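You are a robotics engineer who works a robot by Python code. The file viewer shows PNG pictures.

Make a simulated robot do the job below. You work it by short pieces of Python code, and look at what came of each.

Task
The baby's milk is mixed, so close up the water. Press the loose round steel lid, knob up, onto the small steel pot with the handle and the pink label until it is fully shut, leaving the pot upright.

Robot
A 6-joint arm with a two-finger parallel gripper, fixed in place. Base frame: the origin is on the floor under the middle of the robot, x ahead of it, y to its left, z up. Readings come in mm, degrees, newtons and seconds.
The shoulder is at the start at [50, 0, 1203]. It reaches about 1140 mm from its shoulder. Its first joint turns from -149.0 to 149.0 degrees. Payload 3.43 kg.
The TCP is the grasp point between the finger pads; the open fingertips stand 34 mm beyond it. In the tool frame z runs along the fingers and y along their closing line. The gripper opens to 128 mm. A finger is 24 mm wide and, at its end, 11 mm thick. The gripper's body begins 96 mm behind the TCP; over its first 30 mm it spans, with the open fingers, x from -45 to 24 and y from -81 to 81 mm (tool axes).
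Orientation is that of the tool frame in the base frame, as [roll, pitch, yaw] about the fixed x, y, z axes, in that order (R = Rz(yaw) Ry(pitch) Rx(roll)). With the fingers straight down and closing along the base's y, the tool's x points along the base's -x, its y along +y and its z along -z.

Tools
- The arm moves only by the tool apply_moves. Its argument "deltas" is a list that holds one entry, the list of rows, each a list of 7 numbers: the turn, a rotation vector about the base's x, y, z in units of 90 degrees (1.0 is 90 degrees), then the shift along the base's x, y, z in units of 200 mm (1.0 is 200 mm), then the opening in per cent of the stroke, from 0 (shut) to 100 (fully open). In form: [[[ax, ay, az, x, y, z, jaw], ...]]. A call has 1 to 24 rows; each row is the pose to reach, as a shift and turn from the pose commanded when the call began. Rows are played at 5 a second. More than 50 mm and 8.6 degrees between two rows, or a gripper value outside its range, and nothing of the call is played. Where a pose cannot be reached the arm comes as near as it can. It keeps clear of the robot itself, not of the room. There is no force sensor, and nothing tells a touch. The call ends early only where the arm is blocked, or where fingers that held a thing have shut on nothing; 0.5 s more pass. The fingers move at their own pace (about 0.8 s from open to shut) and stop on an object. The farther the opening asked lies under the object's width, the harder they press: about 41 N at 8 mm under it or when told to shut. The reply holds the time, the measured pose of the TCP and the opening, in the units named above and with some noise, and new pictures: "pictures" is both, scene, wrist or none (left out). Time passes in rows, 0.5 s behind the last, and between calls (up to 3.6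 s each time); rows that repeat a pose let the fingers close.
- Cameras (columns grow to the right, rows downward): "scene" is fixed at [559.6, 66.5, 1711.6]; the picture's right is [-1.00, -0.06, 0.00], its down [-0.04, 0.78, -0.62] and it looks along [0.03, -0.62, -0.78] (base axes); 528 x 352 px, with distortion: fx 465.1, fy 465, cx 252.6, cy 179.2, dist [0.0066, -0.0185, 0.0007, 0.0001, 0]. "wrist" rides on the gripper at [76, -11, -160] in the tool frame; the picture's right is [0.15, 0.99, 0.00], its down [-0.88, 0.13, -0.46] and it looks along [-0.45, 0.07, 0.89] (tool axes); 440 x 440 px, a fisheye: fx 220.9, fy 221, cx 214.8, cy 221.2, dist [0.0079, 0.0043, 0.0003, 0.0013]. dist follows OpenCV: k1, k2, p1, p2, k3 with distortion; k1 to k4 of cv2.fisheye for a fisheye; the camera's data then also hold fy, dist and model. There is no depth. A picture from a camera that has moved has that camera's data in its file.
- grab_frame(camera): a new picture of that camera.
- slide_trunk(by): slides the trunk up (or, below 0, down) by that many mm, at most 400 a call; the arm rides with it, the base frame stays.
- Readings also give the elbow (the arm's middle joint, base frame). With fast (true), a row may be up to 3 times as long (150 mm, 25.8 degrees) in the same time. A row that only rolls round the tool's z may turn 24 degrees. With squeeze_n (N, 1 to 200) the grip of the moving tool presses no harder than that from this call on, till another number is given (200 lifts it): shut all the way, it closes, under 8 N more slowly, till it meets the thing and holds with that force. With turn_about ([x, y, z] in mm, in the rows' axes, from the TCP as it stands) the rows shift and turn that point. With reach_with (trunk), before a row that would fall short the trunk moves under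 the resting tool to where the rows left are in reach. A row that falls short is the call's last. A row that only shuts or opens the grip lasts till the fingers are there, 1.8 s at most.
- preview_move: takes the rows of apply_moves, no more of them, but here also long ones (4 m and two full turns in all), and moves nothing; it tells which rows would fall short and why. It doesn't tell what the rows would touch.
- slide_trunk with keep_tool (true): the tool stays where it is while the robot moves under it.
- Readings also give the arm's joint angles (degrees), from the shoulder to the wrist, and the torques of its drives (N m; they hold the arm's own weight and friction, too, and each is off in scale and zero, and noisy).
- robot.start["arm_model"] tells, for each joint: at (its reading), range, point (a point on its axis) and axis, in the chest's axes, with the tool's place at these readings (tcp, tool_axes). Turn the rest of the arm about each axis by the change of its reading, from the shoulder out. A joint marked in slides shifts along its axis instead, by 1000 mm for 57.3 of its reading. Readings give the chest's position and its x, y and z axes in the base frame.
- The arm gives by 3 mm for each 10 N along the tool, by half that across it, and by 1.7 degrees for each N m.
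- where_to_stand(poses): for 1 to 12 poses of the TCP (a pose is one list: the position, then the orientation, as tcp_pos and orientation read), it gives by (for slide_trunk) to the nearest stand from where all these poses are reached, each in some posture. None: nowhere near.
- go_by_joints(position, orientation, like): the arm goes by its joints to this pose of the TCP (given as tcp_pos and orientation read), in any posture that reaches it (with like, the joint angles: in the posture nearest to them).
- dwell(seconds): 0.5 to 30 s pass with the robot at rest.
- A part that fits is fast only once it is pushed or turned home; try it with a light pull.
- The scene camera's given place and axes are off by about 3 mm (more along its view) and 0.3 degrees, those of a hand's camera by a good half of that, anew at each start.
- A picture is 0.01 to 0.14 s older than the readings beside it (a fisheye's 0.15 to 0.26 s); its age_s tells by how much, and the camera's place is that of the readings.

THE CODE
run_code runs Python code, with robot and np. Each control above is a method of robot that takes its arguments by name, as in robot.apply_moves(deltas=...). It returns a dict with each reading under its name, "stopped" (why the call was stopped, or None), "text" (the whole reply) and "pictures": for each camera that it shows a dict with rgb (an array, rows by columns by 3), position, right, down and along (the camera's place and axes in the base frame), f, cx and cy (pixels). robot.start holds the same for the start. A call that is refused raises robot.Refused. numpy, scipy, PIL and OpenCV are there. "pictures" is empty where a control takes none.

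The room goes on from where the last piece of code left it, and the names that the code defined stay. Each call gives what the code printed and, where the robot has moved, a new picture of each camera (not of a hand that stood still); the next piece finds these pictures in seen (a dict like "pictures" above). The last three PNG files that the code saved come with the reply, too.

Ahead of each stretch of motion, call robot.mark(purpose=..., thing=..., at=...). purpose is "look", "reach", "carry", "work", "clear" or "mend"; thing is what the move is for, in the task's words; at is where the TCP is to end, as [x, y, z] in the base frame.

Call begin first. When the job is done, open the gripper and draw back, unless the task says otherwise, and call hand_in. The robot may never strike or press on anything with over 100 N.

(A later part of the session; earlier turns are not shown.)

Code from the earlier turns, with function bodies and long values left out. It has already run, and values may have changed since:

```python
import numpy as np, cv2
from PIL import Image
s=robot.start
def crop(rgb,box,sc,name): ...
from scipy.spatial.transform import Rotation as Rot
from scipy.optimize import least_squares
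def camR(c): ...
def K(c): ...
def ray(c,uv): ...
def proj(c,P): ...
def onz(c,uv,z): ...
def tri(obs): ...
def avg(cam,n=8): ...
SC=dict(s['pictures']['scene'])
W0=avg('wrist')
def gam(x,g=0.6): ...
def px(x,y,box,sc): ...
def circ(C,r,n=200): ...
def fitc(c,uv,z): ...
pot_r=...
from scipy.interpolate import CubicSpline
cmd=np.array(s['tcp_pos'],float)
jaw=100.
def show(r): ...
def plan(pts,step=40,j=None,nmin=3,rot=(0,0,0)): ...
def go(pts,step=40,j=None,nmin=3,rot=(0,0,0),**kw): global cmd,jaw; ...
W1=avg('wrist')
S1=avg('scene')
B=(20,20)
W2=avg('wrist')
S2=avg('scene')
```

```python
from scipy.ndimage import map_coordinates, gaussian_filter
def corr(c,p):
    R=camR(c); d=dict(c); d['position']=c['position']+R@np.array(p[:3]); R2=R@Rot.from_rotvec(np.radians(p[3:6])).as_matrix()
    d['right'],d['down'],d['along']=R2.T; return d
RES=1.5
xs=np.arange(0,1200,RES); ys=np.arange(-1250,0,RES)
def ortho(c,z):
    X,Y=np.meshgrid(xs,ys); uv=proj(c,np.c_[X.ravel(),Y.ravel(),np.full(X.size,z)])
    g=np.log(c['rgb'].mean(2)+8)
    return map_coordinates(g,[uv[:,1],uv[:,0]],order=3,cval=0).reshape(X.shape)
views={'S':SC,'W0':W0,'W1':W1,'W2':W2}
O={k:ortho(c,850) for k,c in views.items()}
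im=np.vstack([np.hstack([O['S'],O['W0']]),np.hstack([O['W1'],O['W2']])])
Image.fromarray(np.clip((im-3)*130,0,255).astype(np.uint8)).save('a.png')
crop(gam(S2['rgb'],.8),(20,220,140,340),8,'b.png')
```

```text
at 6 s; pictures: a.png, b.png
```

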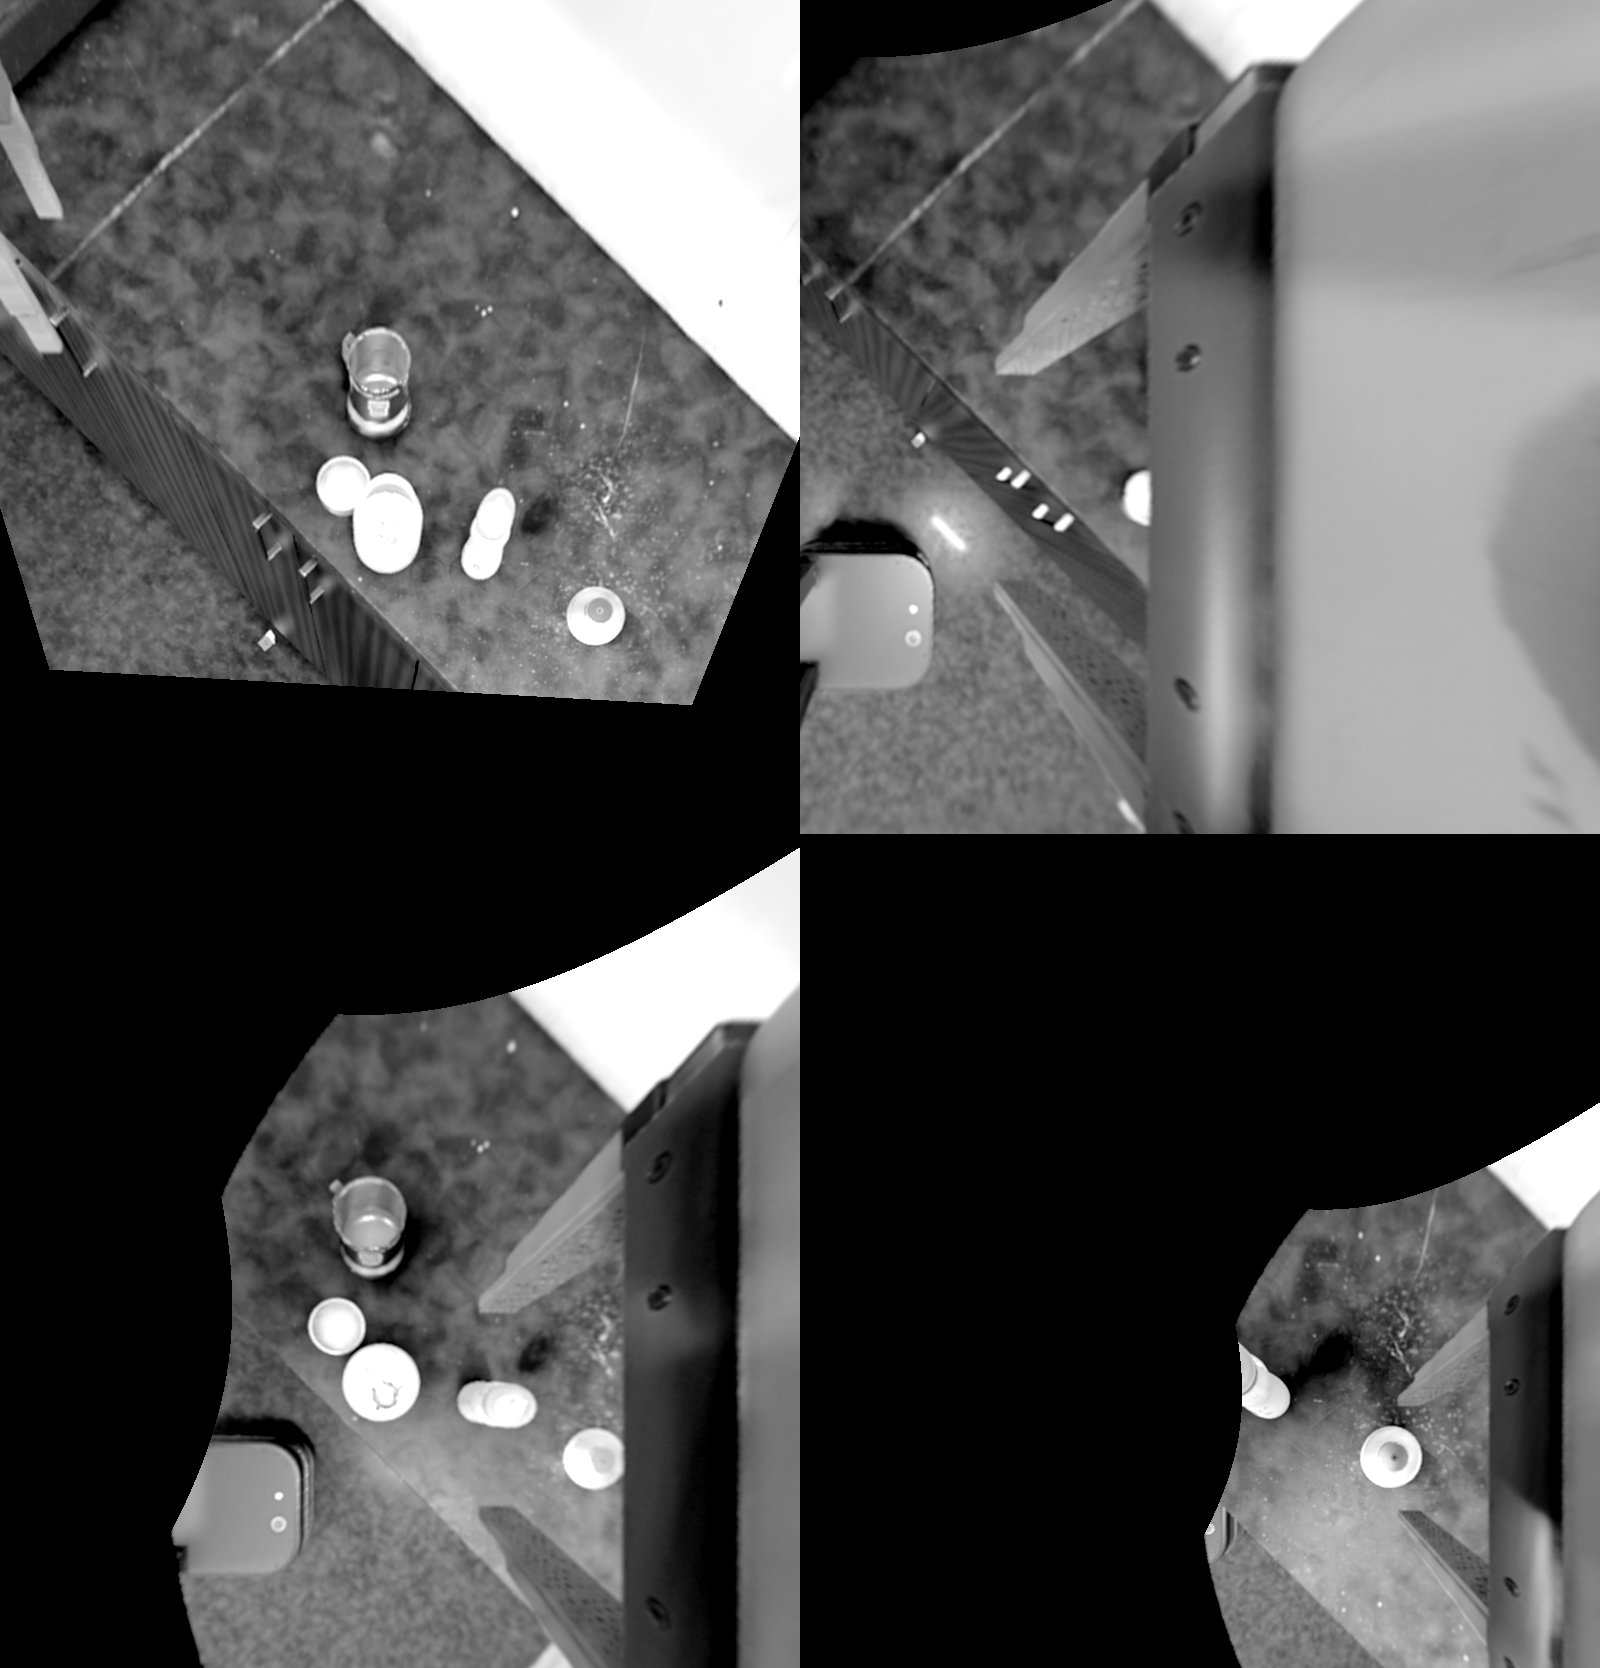

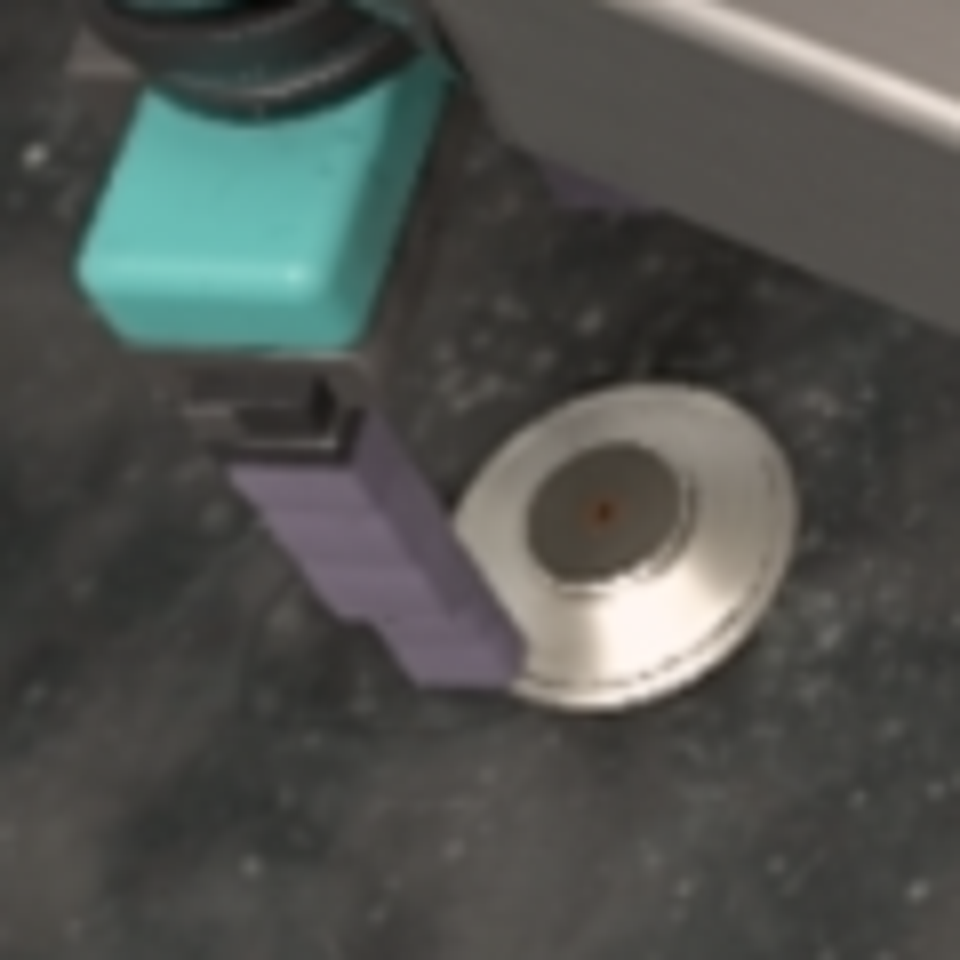

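```python
def bp(o): return (gaussian_filter(o,1.3)-gaussian_filter(o,7)).astype(np.float32)
def oncounter(x,y,m=35):
    return (x-69)*0.695-(y+829)*0.719>m and (x-516)*0.695-(y+1261)*0.719<-m
def wmask(c):
    m=np.zeros((440,440),np.uint8); cv2.circle(m,(215,221),240,1,-1)
    for poly in ([(25,262),(138,172),(165,172),(165,210),(128,255),(290,272),(266,222),(272,190),(298,193),(370,270),(440,280),(440,440),(0,440),(0,262)],):
        cv2.fillPoly(m,[np.array(poly)],0)
    m[:3]=0;m[:,:3]=0;m[:,-3:]=0
    return m
objs=[((565,-628),62,950),((513,-512),48,880),((580,-440),62,985),((717,-402),36,1020),((886,-320),48,882)]
def vmask(k,c,z,extra=None):
    if k[0]=='W': m=wmask(c)
    else:
        m=np.ones((352,528),np.uint8); m[:165,435:]=0; m[:65,385:]=0; m[:2]=0;m[-2:]=0;m[:,:2]=0
    for (x,y),r_,h in objs:
        P=np.vstack([circ((x,y,850),r_,30),circ((x,y,h),r_,30)])
        uv=proj(c,P)
        cv2.fillConvexPoly(m,cv2.convexHull(uv.astype(np.int32)),0)
    if extra: extra(m)
    X,Y=np.meshgrid(xs,ys); uv=proj(c,np.c_[X.ravel(),Y.ravel(),np.full(X.size,z)])
    return map_coordinates(m,[uv[:,1],uv[:,0]],order=0,cval=0).reshape(X.shape)
def cams(p): return {k:corr(c,p[0:6] if k[0]=='S' else p[6:12]) for k,c in views.items()}
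EX={}
def matches(p,sr=10):
    C=cams(p); z=p[12]; O={k:bp(ortho(c,z)) for k,c in C.items()}; M={k:cv2.erode(vmask(k,c,z,EX.get(k)),np.ones((9,9))) for k,c in C.items()}
    out=[]; ks=list(C); h=16
    for a in range(len(ks)):
      for b in range(a+1,len(ks)):
        A,Bk=ks[a],ks[b]
        for i in range(40,len(ys)-40,20):
          for j in range(40,len(xs)-40,20):
            if not oncounter(xs[j],ys[i],45): continue
            if M[A][i-h:i+h+1,j-h:j+h+1].min()==0 or M[Bk][i-h:i+h+1,j-h:j+h+1].min()==0: continue
            R=cv2.matchTemplate(O[Bk][i-h-sr:i+h+sr+1,j-h-sr:j+h+sr+1],O[A][i-h:i+h+1,j-h:j+h+1],cv2.TM_CCOEFF_NORMED)
            v,u=np.unravel_index(R.argmax(),R.shape)
            if R.max()<0.75 or min(u,v)==0 or max(u,v)==2*sr: continue
            du=0.5*(R[v,u-1]-R[v,u+1])/(R[v,u-1]-2*R[v,u]+R[v,u+1]); dv=0.5*(R[v-1,u]-R[v+1,u])/(R[v-1,u]-2*R[v,u]+R[v+1,u])
            out.append((A,proj(C[A],[xs[j],ys[i],z])[0],Bk,proj(C[Bk],[xs[j]+(u+du-sr)*RES,ys[i]+(v+dv-sr)*RES,z])[0]))
    G={}
    for A,a,Bk,b in out: G.setdefault((A,Bk),[]).append([*a,*b])
    return {k:np.array(v) for k,v in G.items()}
sig=np.array([3,3,5,.3,.3,.3,1.7,1.7,2.5,.2,.2,.2])
def res(p,G):
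    C=cams(p); o=[]
    for (A,Bk),v in G.items(): o.append(((onz(C[A],v[:,:2],p[12])-onz(C[Bk],v[:,2:],p[12]))[:,:2]/0.7).ravel())
    return np.r_[np.concatenate(o),p[:12]/sig]
p=np.r_[np.zeros(12),850.]
for it in range(2):
    G=matches(p); f=least_squares(res,p,args=(G,),loss='soft_l1'); p=f.x
    print({k:len(v) for k,v in G.items()}); print(p.round(2),np.std(f.fun[:-12])*.7)
print(np.sqrt(np.diag(np.linalg.inv(f.jac.T@f.jac))).round(2))
C=cams(p)
for (A,Bk),v in G.items():
    e=(onz(C[A],v[:,:2],p[12])-onz(C[Bk],v[:,2:],p[12]))[:,:2]; print(A,Bk,e.mean(0).round(2),e.std(0).round(2))
print('knob dot',tri([(C['S'],px(426,408,(60,250),12)),(C['W1'],px(510,603,(212,232),20)),(C['W2'],px(468,488,(140,100),6))]))
```

```text
{('S', 'W0'): 119, ('S', 'W1'): 76, ('S', 'W2'): 46, ('W0', 'W1'): 4, ('W1', 'W2'): 1}
[ 4.6500e+00  8.4000e-01 -1.7500e+00  4.0000e-02 -7.0000e-02 -2.0000e-02
 -4.2000e-01  4.2000e-01  4.8000e-01 -3.0000e-01 -6.0000e-02 -1.3000e-01
  8.6147e+02] 0.3756257938870553
{('S', 'W0'): 112, ('S', 'W1'): 74, ('S', 'W2'): 38, ('W0', 'W1'): 5, ('W1', 'W2'): 2}
[ 4.3900e+00  1.0100e+00 -1.6100e+00  6.0000e-02 -6.0000e-02 -2.0000e-02
 -4.5000e-01  3.6000e-01  3.0000e-01 -3.3000e-01 -6.0000e-02 -1.2000e-01
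  8.6165e+02] 0.39685693413020146
[2.03 1.79 1.99 0.04 0.05 0.01 1.63 1.69 2.21 0.03 0.03 0.03 2.09]
S W0 [0.   0.03] [0.35 0.36]
S W1 [ 0.03 -0.21] [0.28 0.41]
S W2 [-0.03  0.31] [0.17 0.52]
W0 W1 [-0.86 -0.66] [0.26 0.12]
W1 W2 [-0.96  0.02] [0.18 0.28]
knob dot (array([ 882.3240126, -318.2702647,  884.3560336]), [array([-0.07,  0.11]), array([0.04, 0.11]), array([-0.25, -0.29])])
at 6 s; pictures: none, as the robot has not moved
```

```python
np.set_printoptions(suppress=True,precision=2,linewidth=150)
def edgepts(c,C0,r,w=3,sign=-1,n=72,thr=0,ridge=False):
    g=c['rgb'].mean(2); out=[]
    rr=np.arange(r-w,r+w,0.05)
    for t in np.linspace(0,2*np.pi,n,endpoint=False):
        uv=proj(c,np.array(C0)+np.outer(rr,[np.cos(t),np.sin(t),0]))
        v=map_coordinates(g,[uv[:,1],uv[:,0]],order=3)
        d=v if ridge else sign*np.gradient(v)/0.05
        i=d.argmax()
        if 2<i<len(rr)-3 and d[i]>thr: out.append(uv[i])
    return np.array(out)
def fit3(obs,x0):
    def r_(x): return np.concatenate([np.linalg.norm(onz(c,uv,x[2])[:,:2]-x[:2],axis=1)-x[3] for c,uv in obs])
    f=least_squares(r_,x0,loss='soft_l1',f_scale=.4); return f.x,np.std(f.fun)
x=np.array([882,-318,872,42.5])
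for it in range(3):
    ob=[(C[k],edgepts(C[k],x[:3],x[3])) for k in ['S','W1','W2']]; x,e=fit3(ob,x)
print('lid rim',x,e,[fitc(c,uv,x[2]) for c,uv in ob]); LR=x
x=np.array([882,-318,884,18.5])
for it in range(3):
    ob=[(C[k],edgepts(C[k],x[:3],x[3],w=2,sign=1)) for k in ['S','W2']]; x,e=fit3(ob,x)
print('knob',x,e,[fitc(c,uv,x[2]) for c,uv in ob]); KN=x
pw=[px(a,b,(58,55),12) for a,b in [(380,195),(500,215),(590,295),(640,400),(640,540),(590,665),(490,750),(400,785),(300,790),(200,740),(140,640),(125,520),(160,385),(230,285),(300,212)]]
x,e=fit3([(C['S'],np.array(pot_r)),(C['W1'],np.array(pw))],[565,-620,950,43]); print('pot',x,e); PT=x
def overlay(c,box,sc,name,curves,g=.75):
    im=Image.fromarray(gam(c['rgb'],g).astype(np.uint8)).crop(box); im=np.array(im.resize((im.width*sc,im.height*sc),Image.BICUBIC))
    cols=[(255,0,0),(0,255,0),(0,160,255),(255,255,0),(255,0,255)]
    for i,P in enumerate(curves):
        for u,v in (proj(c,P)+0.5-np.array(box[:2]))*sc: cv2.circle(im,(int(u),int(v)),1,cols[i%5],-1)
    Image.fromarray(im).save(name)
def tips(tcp,w,dz=34):
    o=[]
    for sg in (1,-1):
        cs=[np.array([a,sg*b,-dz]) for a,b in [(-12,w/2),(12,w/2),(12,w/2+11),(-12,w/2+11)]]
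        for i in range(4): o.append(np.linspace(cs[i],cs[(i+1)%4],10)); o.append(np.linspace(cs[i],cs[i]+[0,0,25],10))
    return np.vstack(o)+tcp
overlay(C['W2'],(120,130,310,240),8,'a.png',[circ(LR[:3],LR[3]),circ(KN[:3],KN[3],80),tips(np.array([885.8,-321,961.2]),109.1)])
overlay(C['S'],(430,70,510,170),10,'b.png',[tips(np.array(s['tcp_pos']),127.9)])
overlay(corr(S2,p[:6]),(55,235,135,315),12,'c.png',[circ(LR[:3],LR[3]),circ(KN[:3],KN[3],80),tips(np.array([885.8,-321,961.2]),109.1)])
print(W0['position'],W1['position'],W2['position'])
print(robot.grab_frame(camera='wrist')['text'])
```

```text
lid rim [ 882.51 -318.07  868.83   42.69] 0.6334583159448797 [(array([ 882.4, -318.3,   42.4]), np.float64(0.66)), (array([ 881.8, -317.9,   43.2]), np.float64(2.53)), (array([ 882.8, -318. ,   42.6]), np.float64(0.36))]
knob [ 882.39 -317.8   885.51   18.33] 0.4069069998670271 [(array([ 882.1, -317.9,   18.4]), np.float64(0.63)), (array([ 882.8, -317.6,   18.2]), np.float64(1.42))]
pot [ 563.16 -627.53  935.45   43.58] 1.631868071801004
[ 148.7 -561.4 1309.9] [ 583.9 -412.6 1282.1] [ 810.2  -330.76 1122.55]
taken
at 6 s; pictures: a.png, b.png, c.png
```

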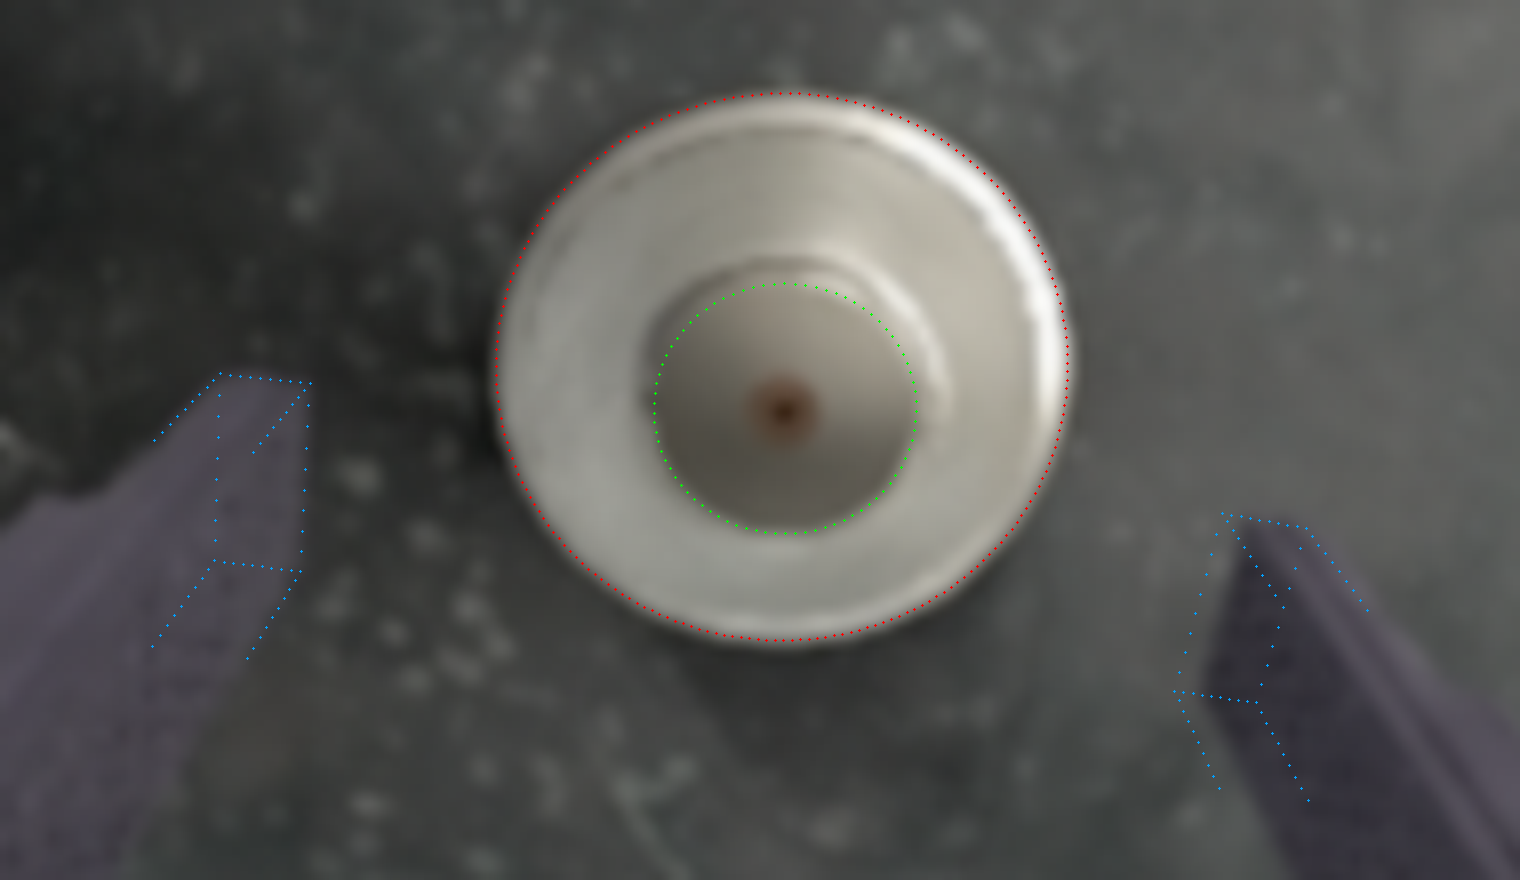

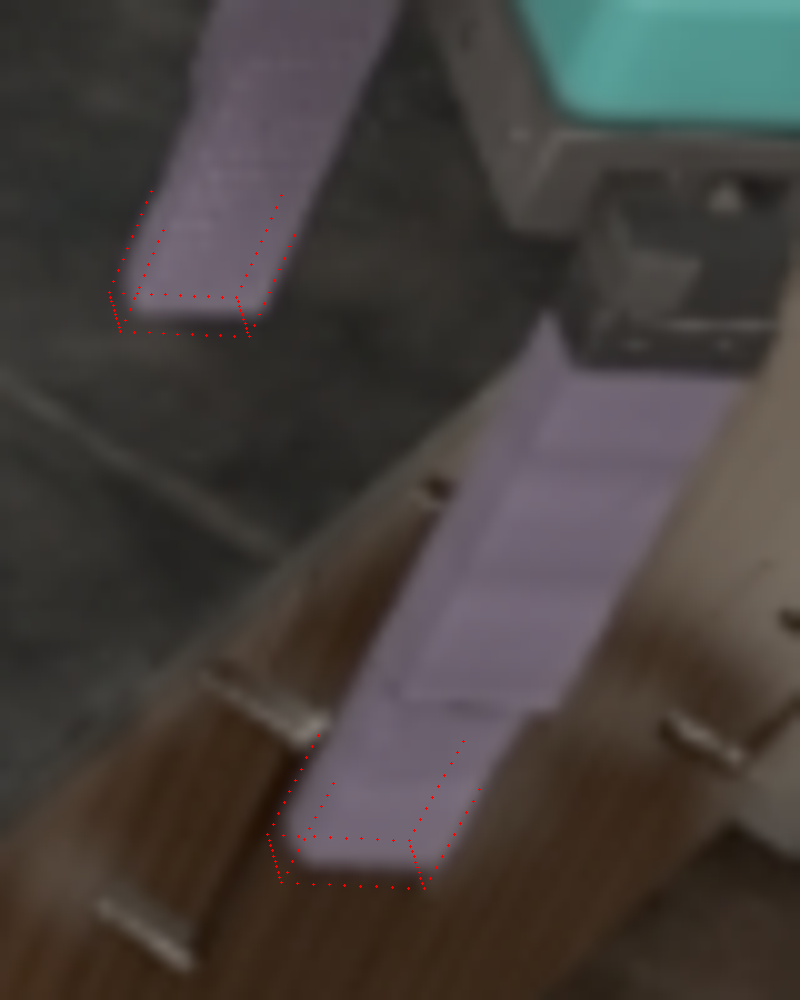

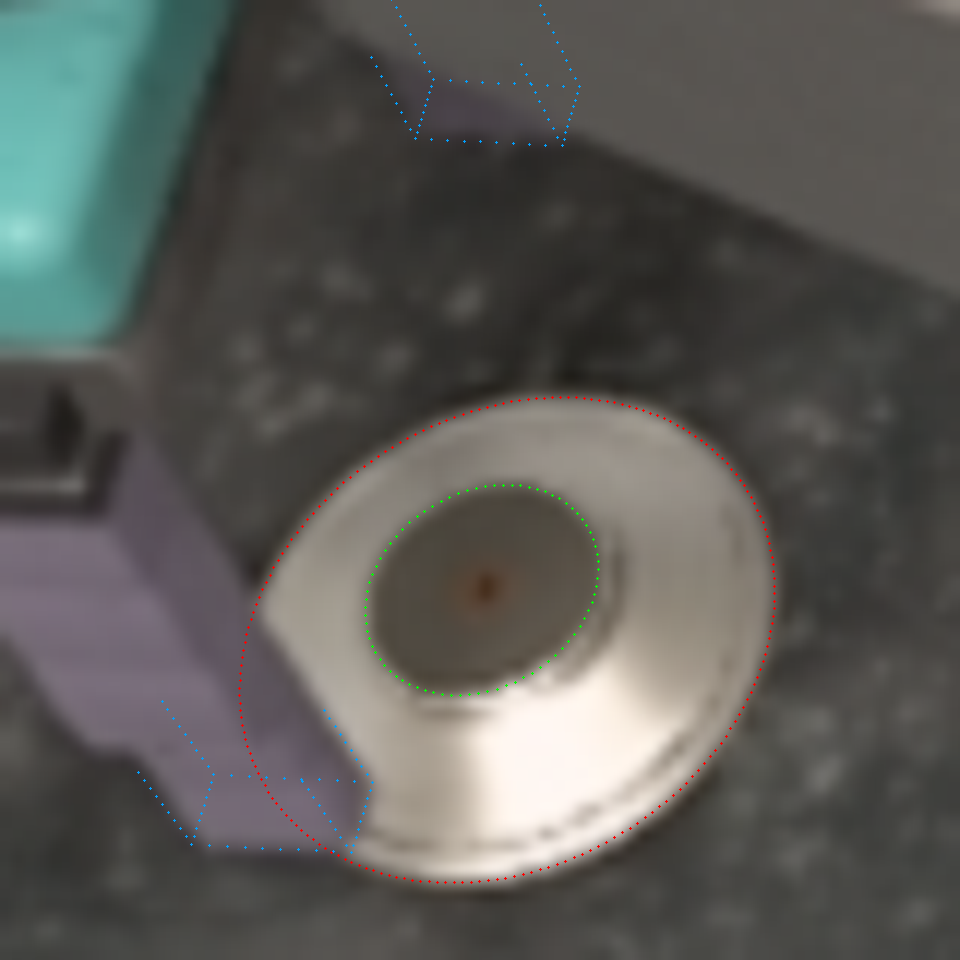

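```python
def tile(items,name,sc=16,g=.6):
    ims=[]
    for c,(x0,y0) in items:
        a=c['rgb'][y0:y0+40,x0:x0+30]; a=gam(a,g); a=(a-a.min())/(np.percentile(a,97)-a.min())*230
        ims.append(np.array(Image.fromarray(np.clip(a,0,255).astype(np.uint8)).resize((30*sc,40*sc),Image.BICUBIC)))
    Image.fromarray(np.hstack(ims)).save(name)
tile([(W0,(128,168)),(W1,(128,168)),(W2,(138,168))],'a.png')
tile([(W0,(272,188)),(W1,(272,188)),(W2,(262,188))],'b.png')
tile([(SC,(436,72)),(SC,(453,128)),(S1,(186,196))],'c.png')
```

```text
at 6 s; pictures: a.png, b.png, c.png
```

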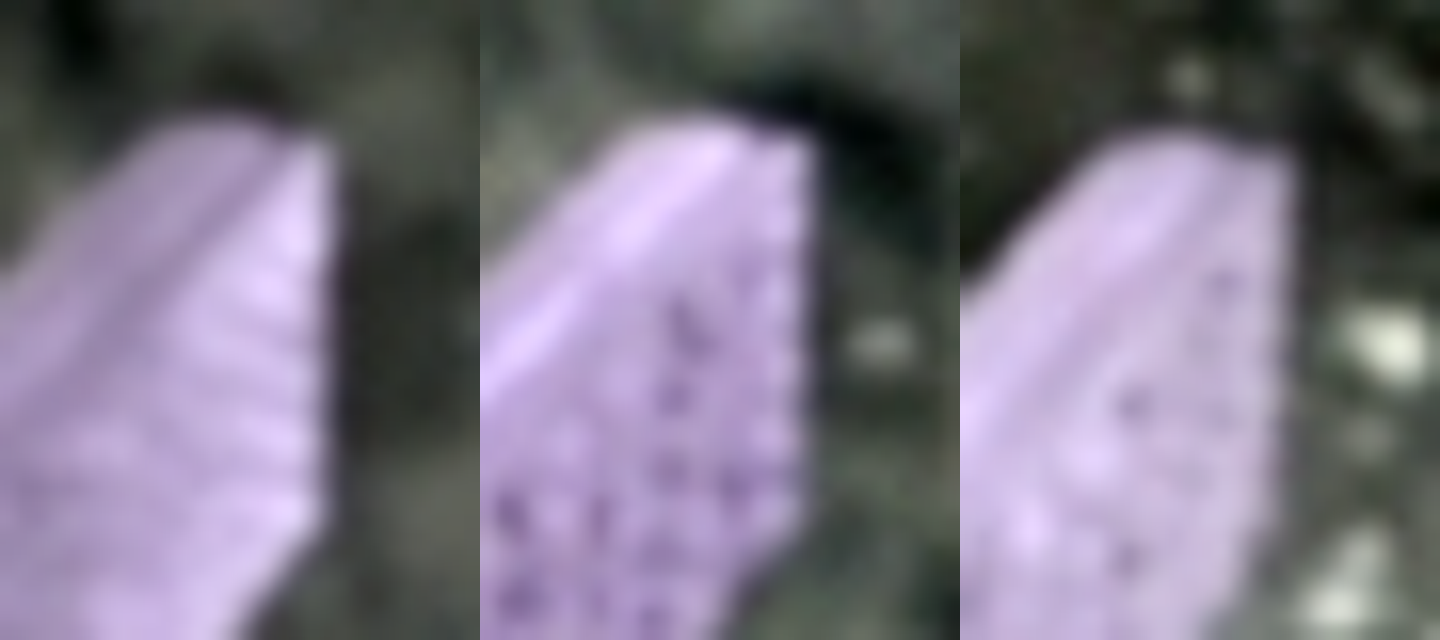

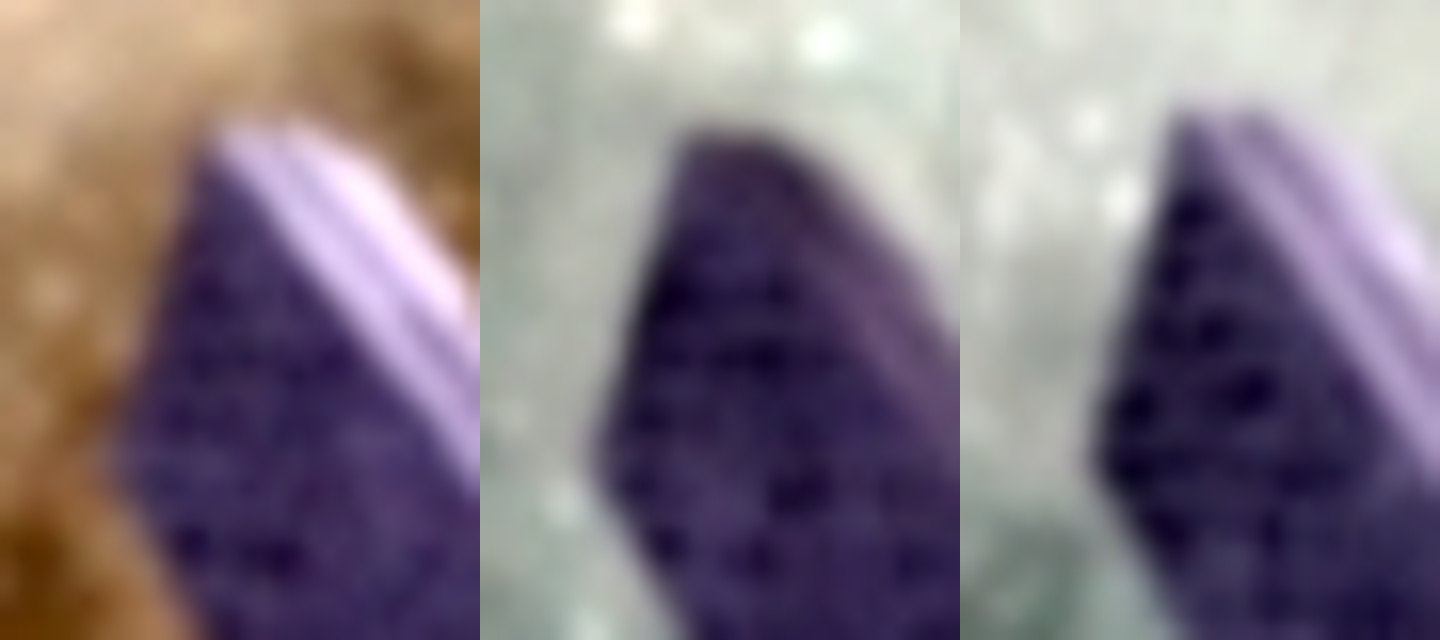

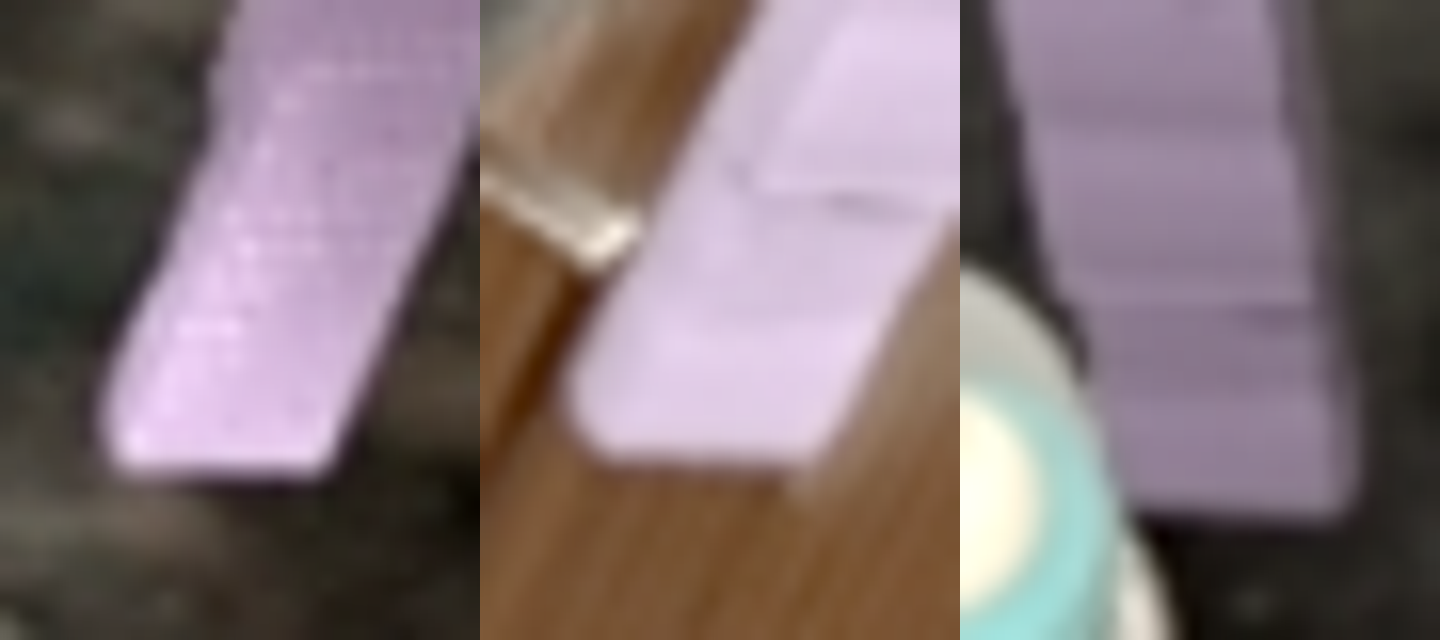

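```python
T={'0':np.array([223.9,-550.4,1149.3]),'1':np.array([660.2,-401.6,1121.2]),'2':np.array([885.9,-320.8,961.5])}
Wd={'0':128,'1':128,'2':109.6}
# (view, sx, sy, outer, uv)
FO=[('W1',-1,-1,0,px(338,128,(128,168),16)),('W1',1,-1,0,px(322,530,(128,168),16)),('W2',-1,-1,0,px(338,147,(138,168),16)),('W2',1,-1,0,px(315,545,(138,168),16)),
('W1',-1,1,0,px(200,128,(272,188),16)),('W1',1,1,0,px(110,470,(272,188),16)),('W2',-1,1,0,px(216,100,(262,188),16)),('W2',1,1,0,px(128,458,(262,188),16)),
('W0',-1,-1,0,px(338,128,(128,168),16)),('W0',1,-1,0,px(324,532,(128,168),16)),('W0',-1,1,0,px(200,128,(272,188),16)),('W0',1,1,0,px(110,470,(272,188),16)),
('S0',1,-1,0,px(120,472,(436,72),16)),('S0',-1,-1,0,px(325,476,(436,72),16)),('S0',1,1,1,px(130,460,(453,128),16)),('S0',-1,1,1,px(342,462,(453,128),16)),
('S1',-1,1,1,px(385,522,(186,196),16)),('S2',1,-1,0,px(415,133,(55,235),12)),('S2',1,1,1,px(205,848,(55,235),12)),('S2',-1,1,1,px(345,852,(55,235),12))]
def wk(): return [k for k in views if k[0]=='W']
def cams(p):
    C={k:corr(c,p[0:6] if k[0]=='S' else p[6:12]) for k,c in views.items()}
    for i,k in enumerate(wk()):
        if len(p)>=22+6*i: C[k]=corr(C[k],p[16+6*i:22+6*i])
    return C
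def fres(p,C):
    return np.array([proj(C['S' if k[0]=='S' else k],T[k[1]]+[sx*p[13],sy*(Wd[k[1]]/2+(p[15] if o else p[14])),-34])[0]-uv for k,sx,sy,o,uv in FO])
def res(p,G):
    C=cams(p); o=[]
    for (A,Bk),v in G.items(): o.append(((onz(C[A],v[:,:2],p[12])-onz(C[Bk],v[:,2:],p[12]))[:,:2]/0.7).ravel())
    return np.r_[np.concatenate(o),p[:12]/sig,fres(p,C).ravel()/0.5,(p[13]-12)/1,p[14]/1.,(p[15]-11)/1.5,p[16:]/np.tile([.4,.4,.4,.06,.06,.06],len(wk()))]
p=np.r_[p[:13],12,0,11,np.zeros(18)]
f=least_squares(res,p,args=(G,),loss='soft_l1'); p=f.x; C=cams(p)
print(p); print(np.sqrt(np.diag(np.linalg.inv(f.jac.T@f.jac)))[:16]); print(fres(p,C).T)
for (A,Bk),v in G.items():
    e=(onz(C[A],v[:,:2],p[12])-onz(C[Bk],v[:,2:],p[12]))[:,:2]; print(A,Bk,e.mean(0).round(2),e.std(0).round(2))
def report(ks=['S','W1','W2']):
    global LR,KN,PT
    print('knob dot',tri([(C['S'],px(426,408,(60,250),12)),(C['W1'],px(510,603,(212,232),20)),(C['W2'],px(468,488,(140,100),6))]))
    x=LR
    for it in range(3):
        ob=[(C[k],edgepts(C[k],x[:3],x[3])) for k in ks]; x,e=fit3(ob,x)
    print('lid rim',x,e); LR=x; x=KN
    for it in range(3):
        ob=[(C[k],edgepts(C[k],x[:3],x[3],w=2,sign=1)) for k in ['S','W2']]; x,e=fit3(ob,x)
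    print('knob',x,e); KN=x
    x,e=fit3([(C['S'],np.array(pot_r)),(C['W1'],np.array(pw))],[565,-620,950,43]); print('pot',x,e); PT=x
report()
```

```text
[  1.62   1.67   2.04  -0.01  -0.01   0.07  -1.29   0.46   3.96  -0.37   0.01  -0.01 858.74  11.96   0.22  11.     0.39  -0.12  -0.09  -0.1    0.04
   0.     0.     0.78  -0.12   0.05  -0.04   0.03  -0.66  -0.26   0.32  -0.     0.    -0.03]
[0.94 0.99 0.66 0.05 0.05 0.03 0.44 0.44 0.77 0.09 0.06 0.05 0.8  0.19 0.29 0.65]
[[ 0.51  0.7  -0.55 -0.29  0.34 -0.39  0.27 -0.33 -0.03  0.04  0.34 -0.45  0.18  0.23 -0.96  0.07 -0.21  0.45 -0.7   0.96]
 [ 1.29 -0.1   0.26 -0.72  0.49  1.23 -0.19 -0.1   0.01 -1.41 -0.63  0.19 -0.18  0.04 -0.07  0.39 -0.03 -0.1  -0.24  0.12]]
S W0 [ 0.01 -0.03] [0.33 0.34]
S W1 [-0.01 -0.02] [0.26 0.43]
S W2 [ 0.04 -0.05] [0.14 0.36]
W0 W1 [-0.2  -0.39] [0.23 0.13]
W1 W2 [-0.58  0.34] [0.1  0.09]
knob dot (array([ 884.14, -318.97,  882.12]), [array([-0.04,  0.01]), array([0.02, 0.  ]), array([-0.05, -0.07])])
lid rim [ 884.36 -318.82  866.26   42.55] 0.6162770783523173
knob [ 884.37 -318.67  882.5    18.28] 0.34590391968346956
pot [ 565.01 -627.62  932.1    43.58] 1.596625151836343
at 6 s; pictures: none, as the robot has not moved
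```

```python
cmd=cmd+np.array([0,0.2,1.2])   # the start reading was noisy; readings sit this much off my bookkeeping
robot.mark(purpose='reach',thing='the knob of the loose round steel lid',at=[884.3,-318.8,911])
r=go([[884.3,-318.8,911.0]],step=14,j=41)
W3=avg('wrist'); S3=avg('scene'); T3=np.array(r['tcp_pos']); w3=r['gripper_width']
c3=corr(W3,p[6:12]); s3=corr(S3,p[:6])
overlay(c3,(160,140,280,260),8,'a.png',[circ(LR[:3],LR[3]),circ(KN[:3],KN[3],80),tips(T3,w3)])
overlay(s3,(55,235,135,315),12,'b.png',[circ(LR[:3],LR[3]),circ(KN[:3],KN[3],80),tips(T3,w3)])
crop(W3['rgb'],(170,150,270,250),10,'c.png')
print(W3['position'])
```

```text
{'stopped': None, 'time': 8.0, 'tcp_pos': [884.3, -318.3, 911.5], 'orientation': [179.9, 0.0, -180.0], 'gripper_width': 53.0, 'joint angles': [20.9, 87.1, 0.0, 21.5, 0.1, -87.1, -21.0], 'joint torques': [-1.66, 24.96, 0.41, -0.96, -0.05, 0.06, -0.13], 'chest position': [0.4, -0.4, 1202.8]}
[ 809.3  -330.41 1070.91]
at 8 s; pictures: scene, wrist, a.png, b.png, c.png
```

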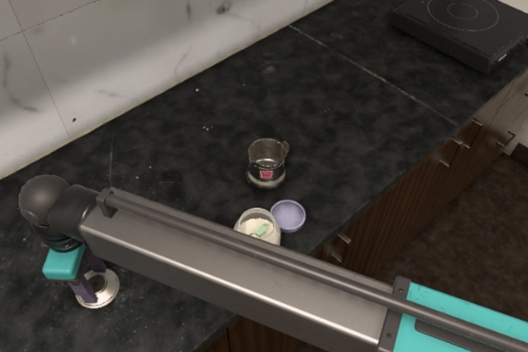

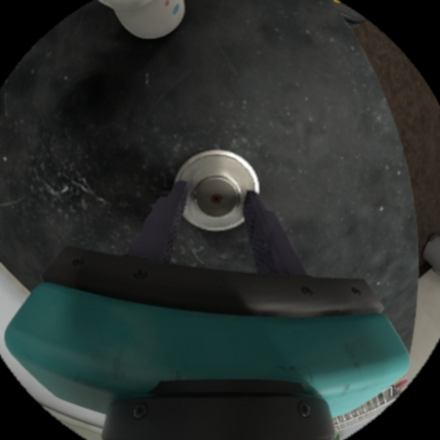

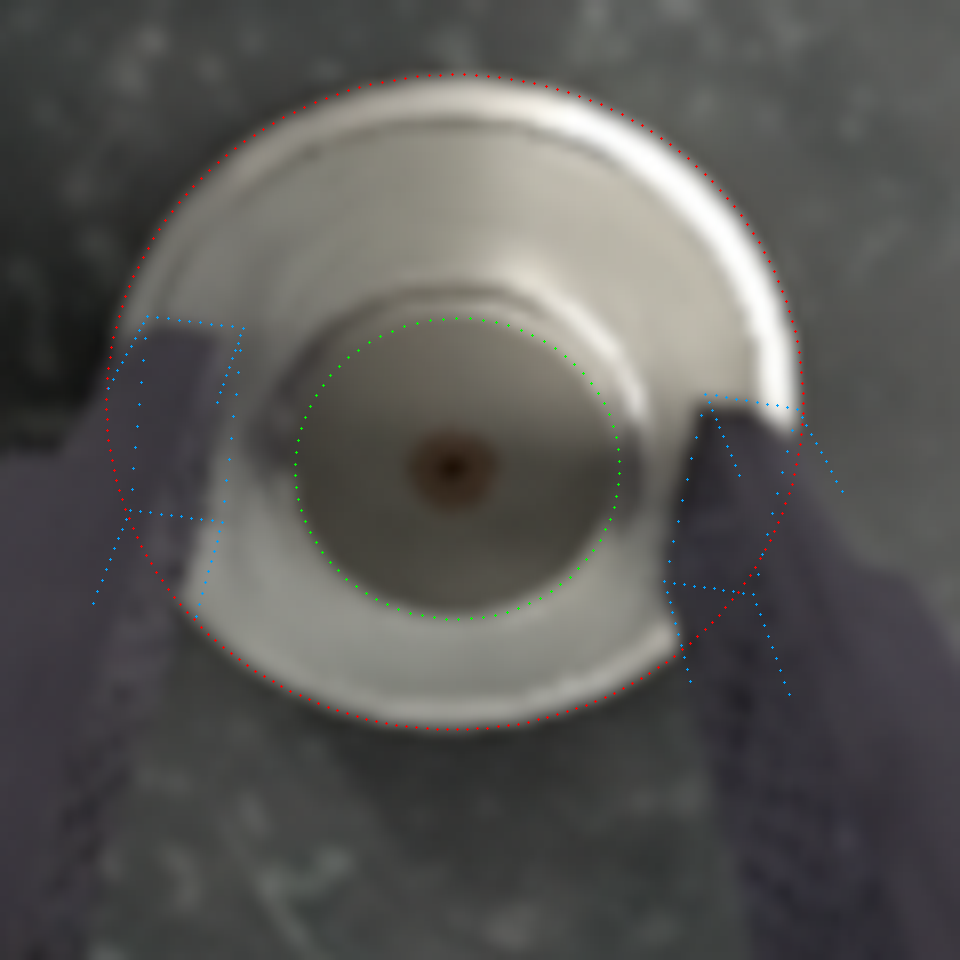

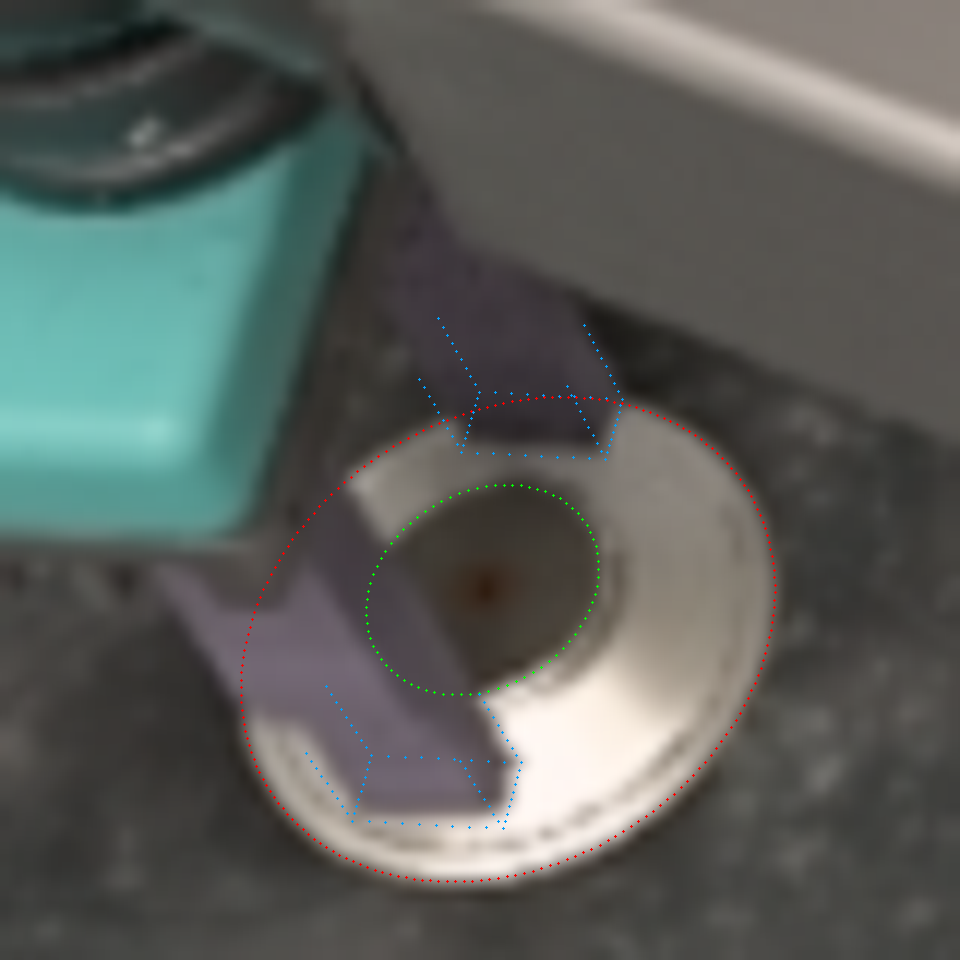

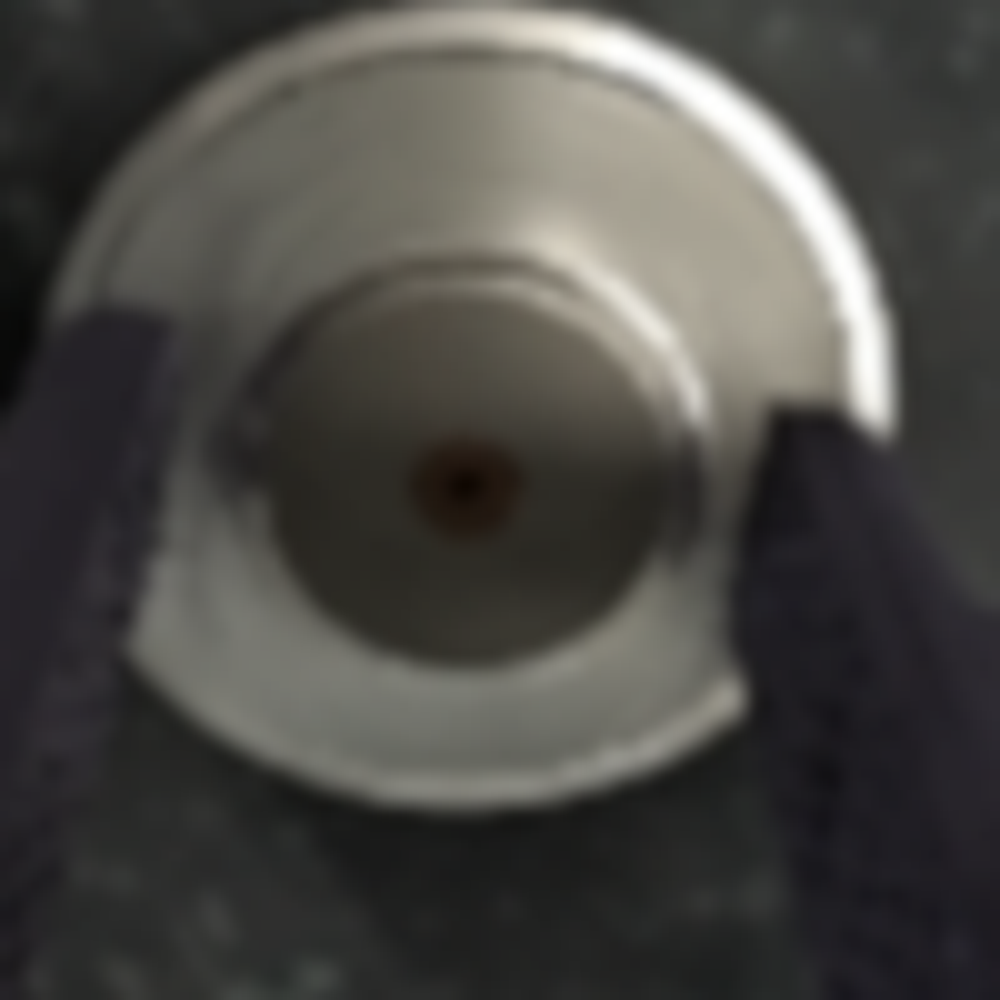

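```python
print({k:v for k,v in robot.grab_frame(camera='wrist').items() if k!='pictures'})
def polar(c,C0,r0=10,r1=48,sc=8):
    rr=np.arange(r0,r1,1/sc); t=np.radians(np.arange(0,360,1/3))
    R_,T_=np.meshgrid(rr,t,indexing='ij')
    uv=proj(c,np.c_[C0[0]+(R_*np.cos(T_)).ravel(),C0[1]+(R_*np.sin(T_)).ravel(),np.full(R_.size,C0[2])])
    g=c['rgb'].mean(2); g=np.log(g+10); g=g-gaussian_filter(g,1.5)
    o=map_coordinates(g,[uv[:,1],uv[:,0]],order=3).reshape(R_.shape)
    o=np.clip(128+o*900,0,255).astype(np.uint8); o=np.dstack([o]*3)
    for r_ in (15,20,25,30,35,40,45): o[int((r_-r0)*sc),::6]=(255,0,0)
    o[::6,::270]=(0,255,0)
    return o
z=882.3
rows=[polar(C['S'],onz(C['S'],px(426,408,(60,250),12),z)[0]),polar(corr(S2,p[:6]),onz(C['S'],px(426,408,(60,250),12),z)[0]),polar(C['W2'],onz(C['W2'],px(468,488,(140,100),6),z)[0]),polar(c3,onz(c3,px(453,468,(160,140),8),z)[0])]
Image.fromarray(np.vstack(rows)).save('a.png')
```

```text
{'stopped': None, 'text': 'taken', 'taken': ''}
at 8 s; pictures: a.png
```

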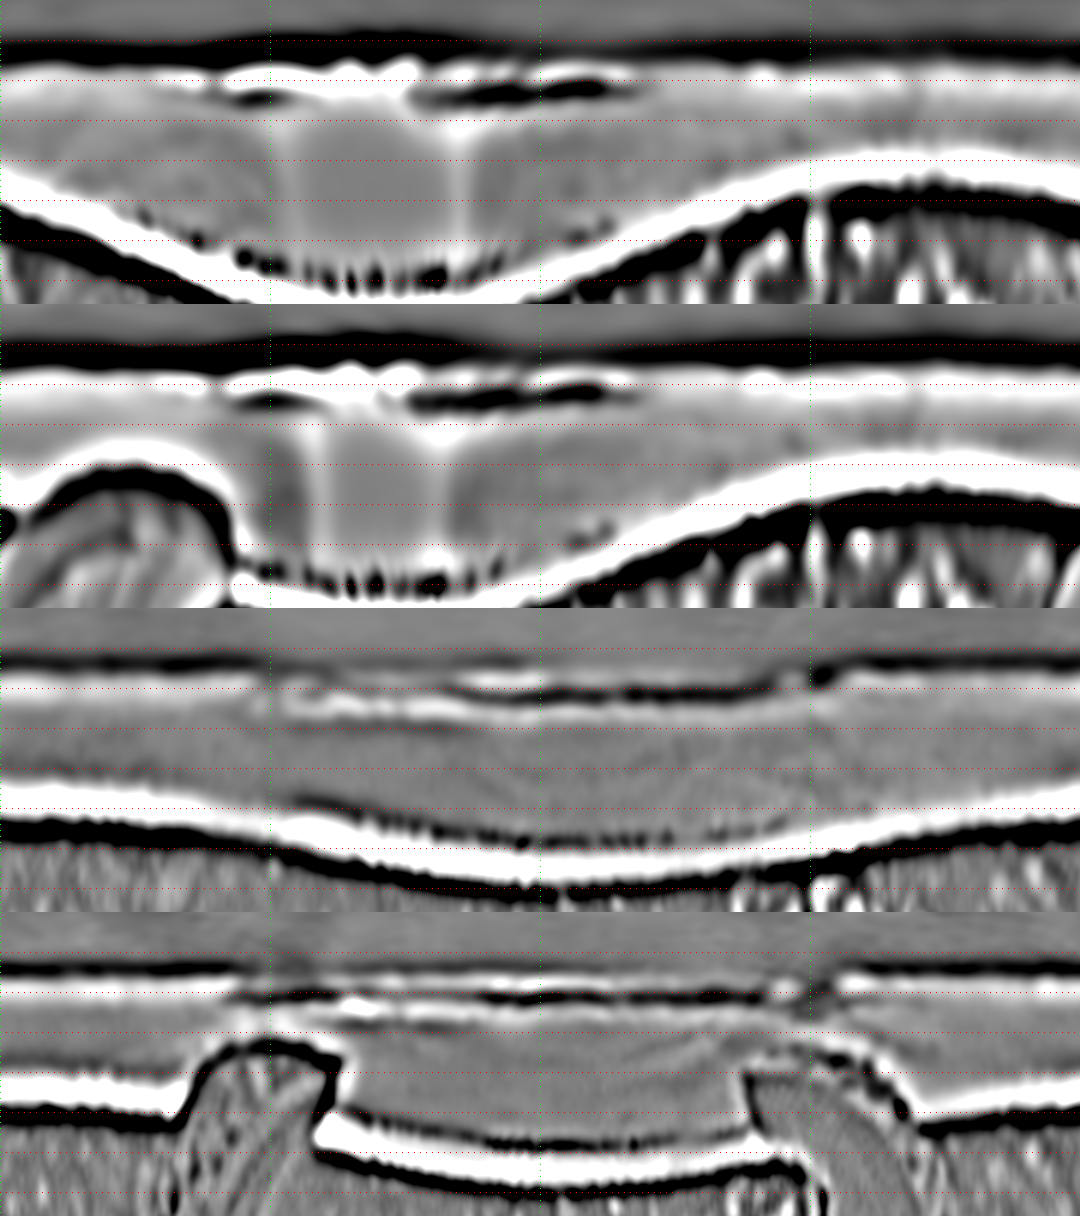

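```python
def st(x,lo,hi): return np.clip((x-lo)/(hi-lo),0,1)*255
SA=(SC['rgb']+S1['rgb'])/2
crop(st(SA,20,90),(68,260,128,320),14,'a.png')
crop(st(W1['rgb'],20,110),(212,232,262,282),16,'b.png')
SP=(SC['rgb']+S2['rgb']+S3['rgb'])/3
cS=dict(C['S']); cS['rgb']=SP
overlay(cS,(238,130,298,195),15,'c.png',[circ(PT[:3],PT[3],80),circ([PT[0],PT[1],858.7],40,60)],g=.6)
```

```text
at 8 s; pictures: a.png, b.png, c.png
```

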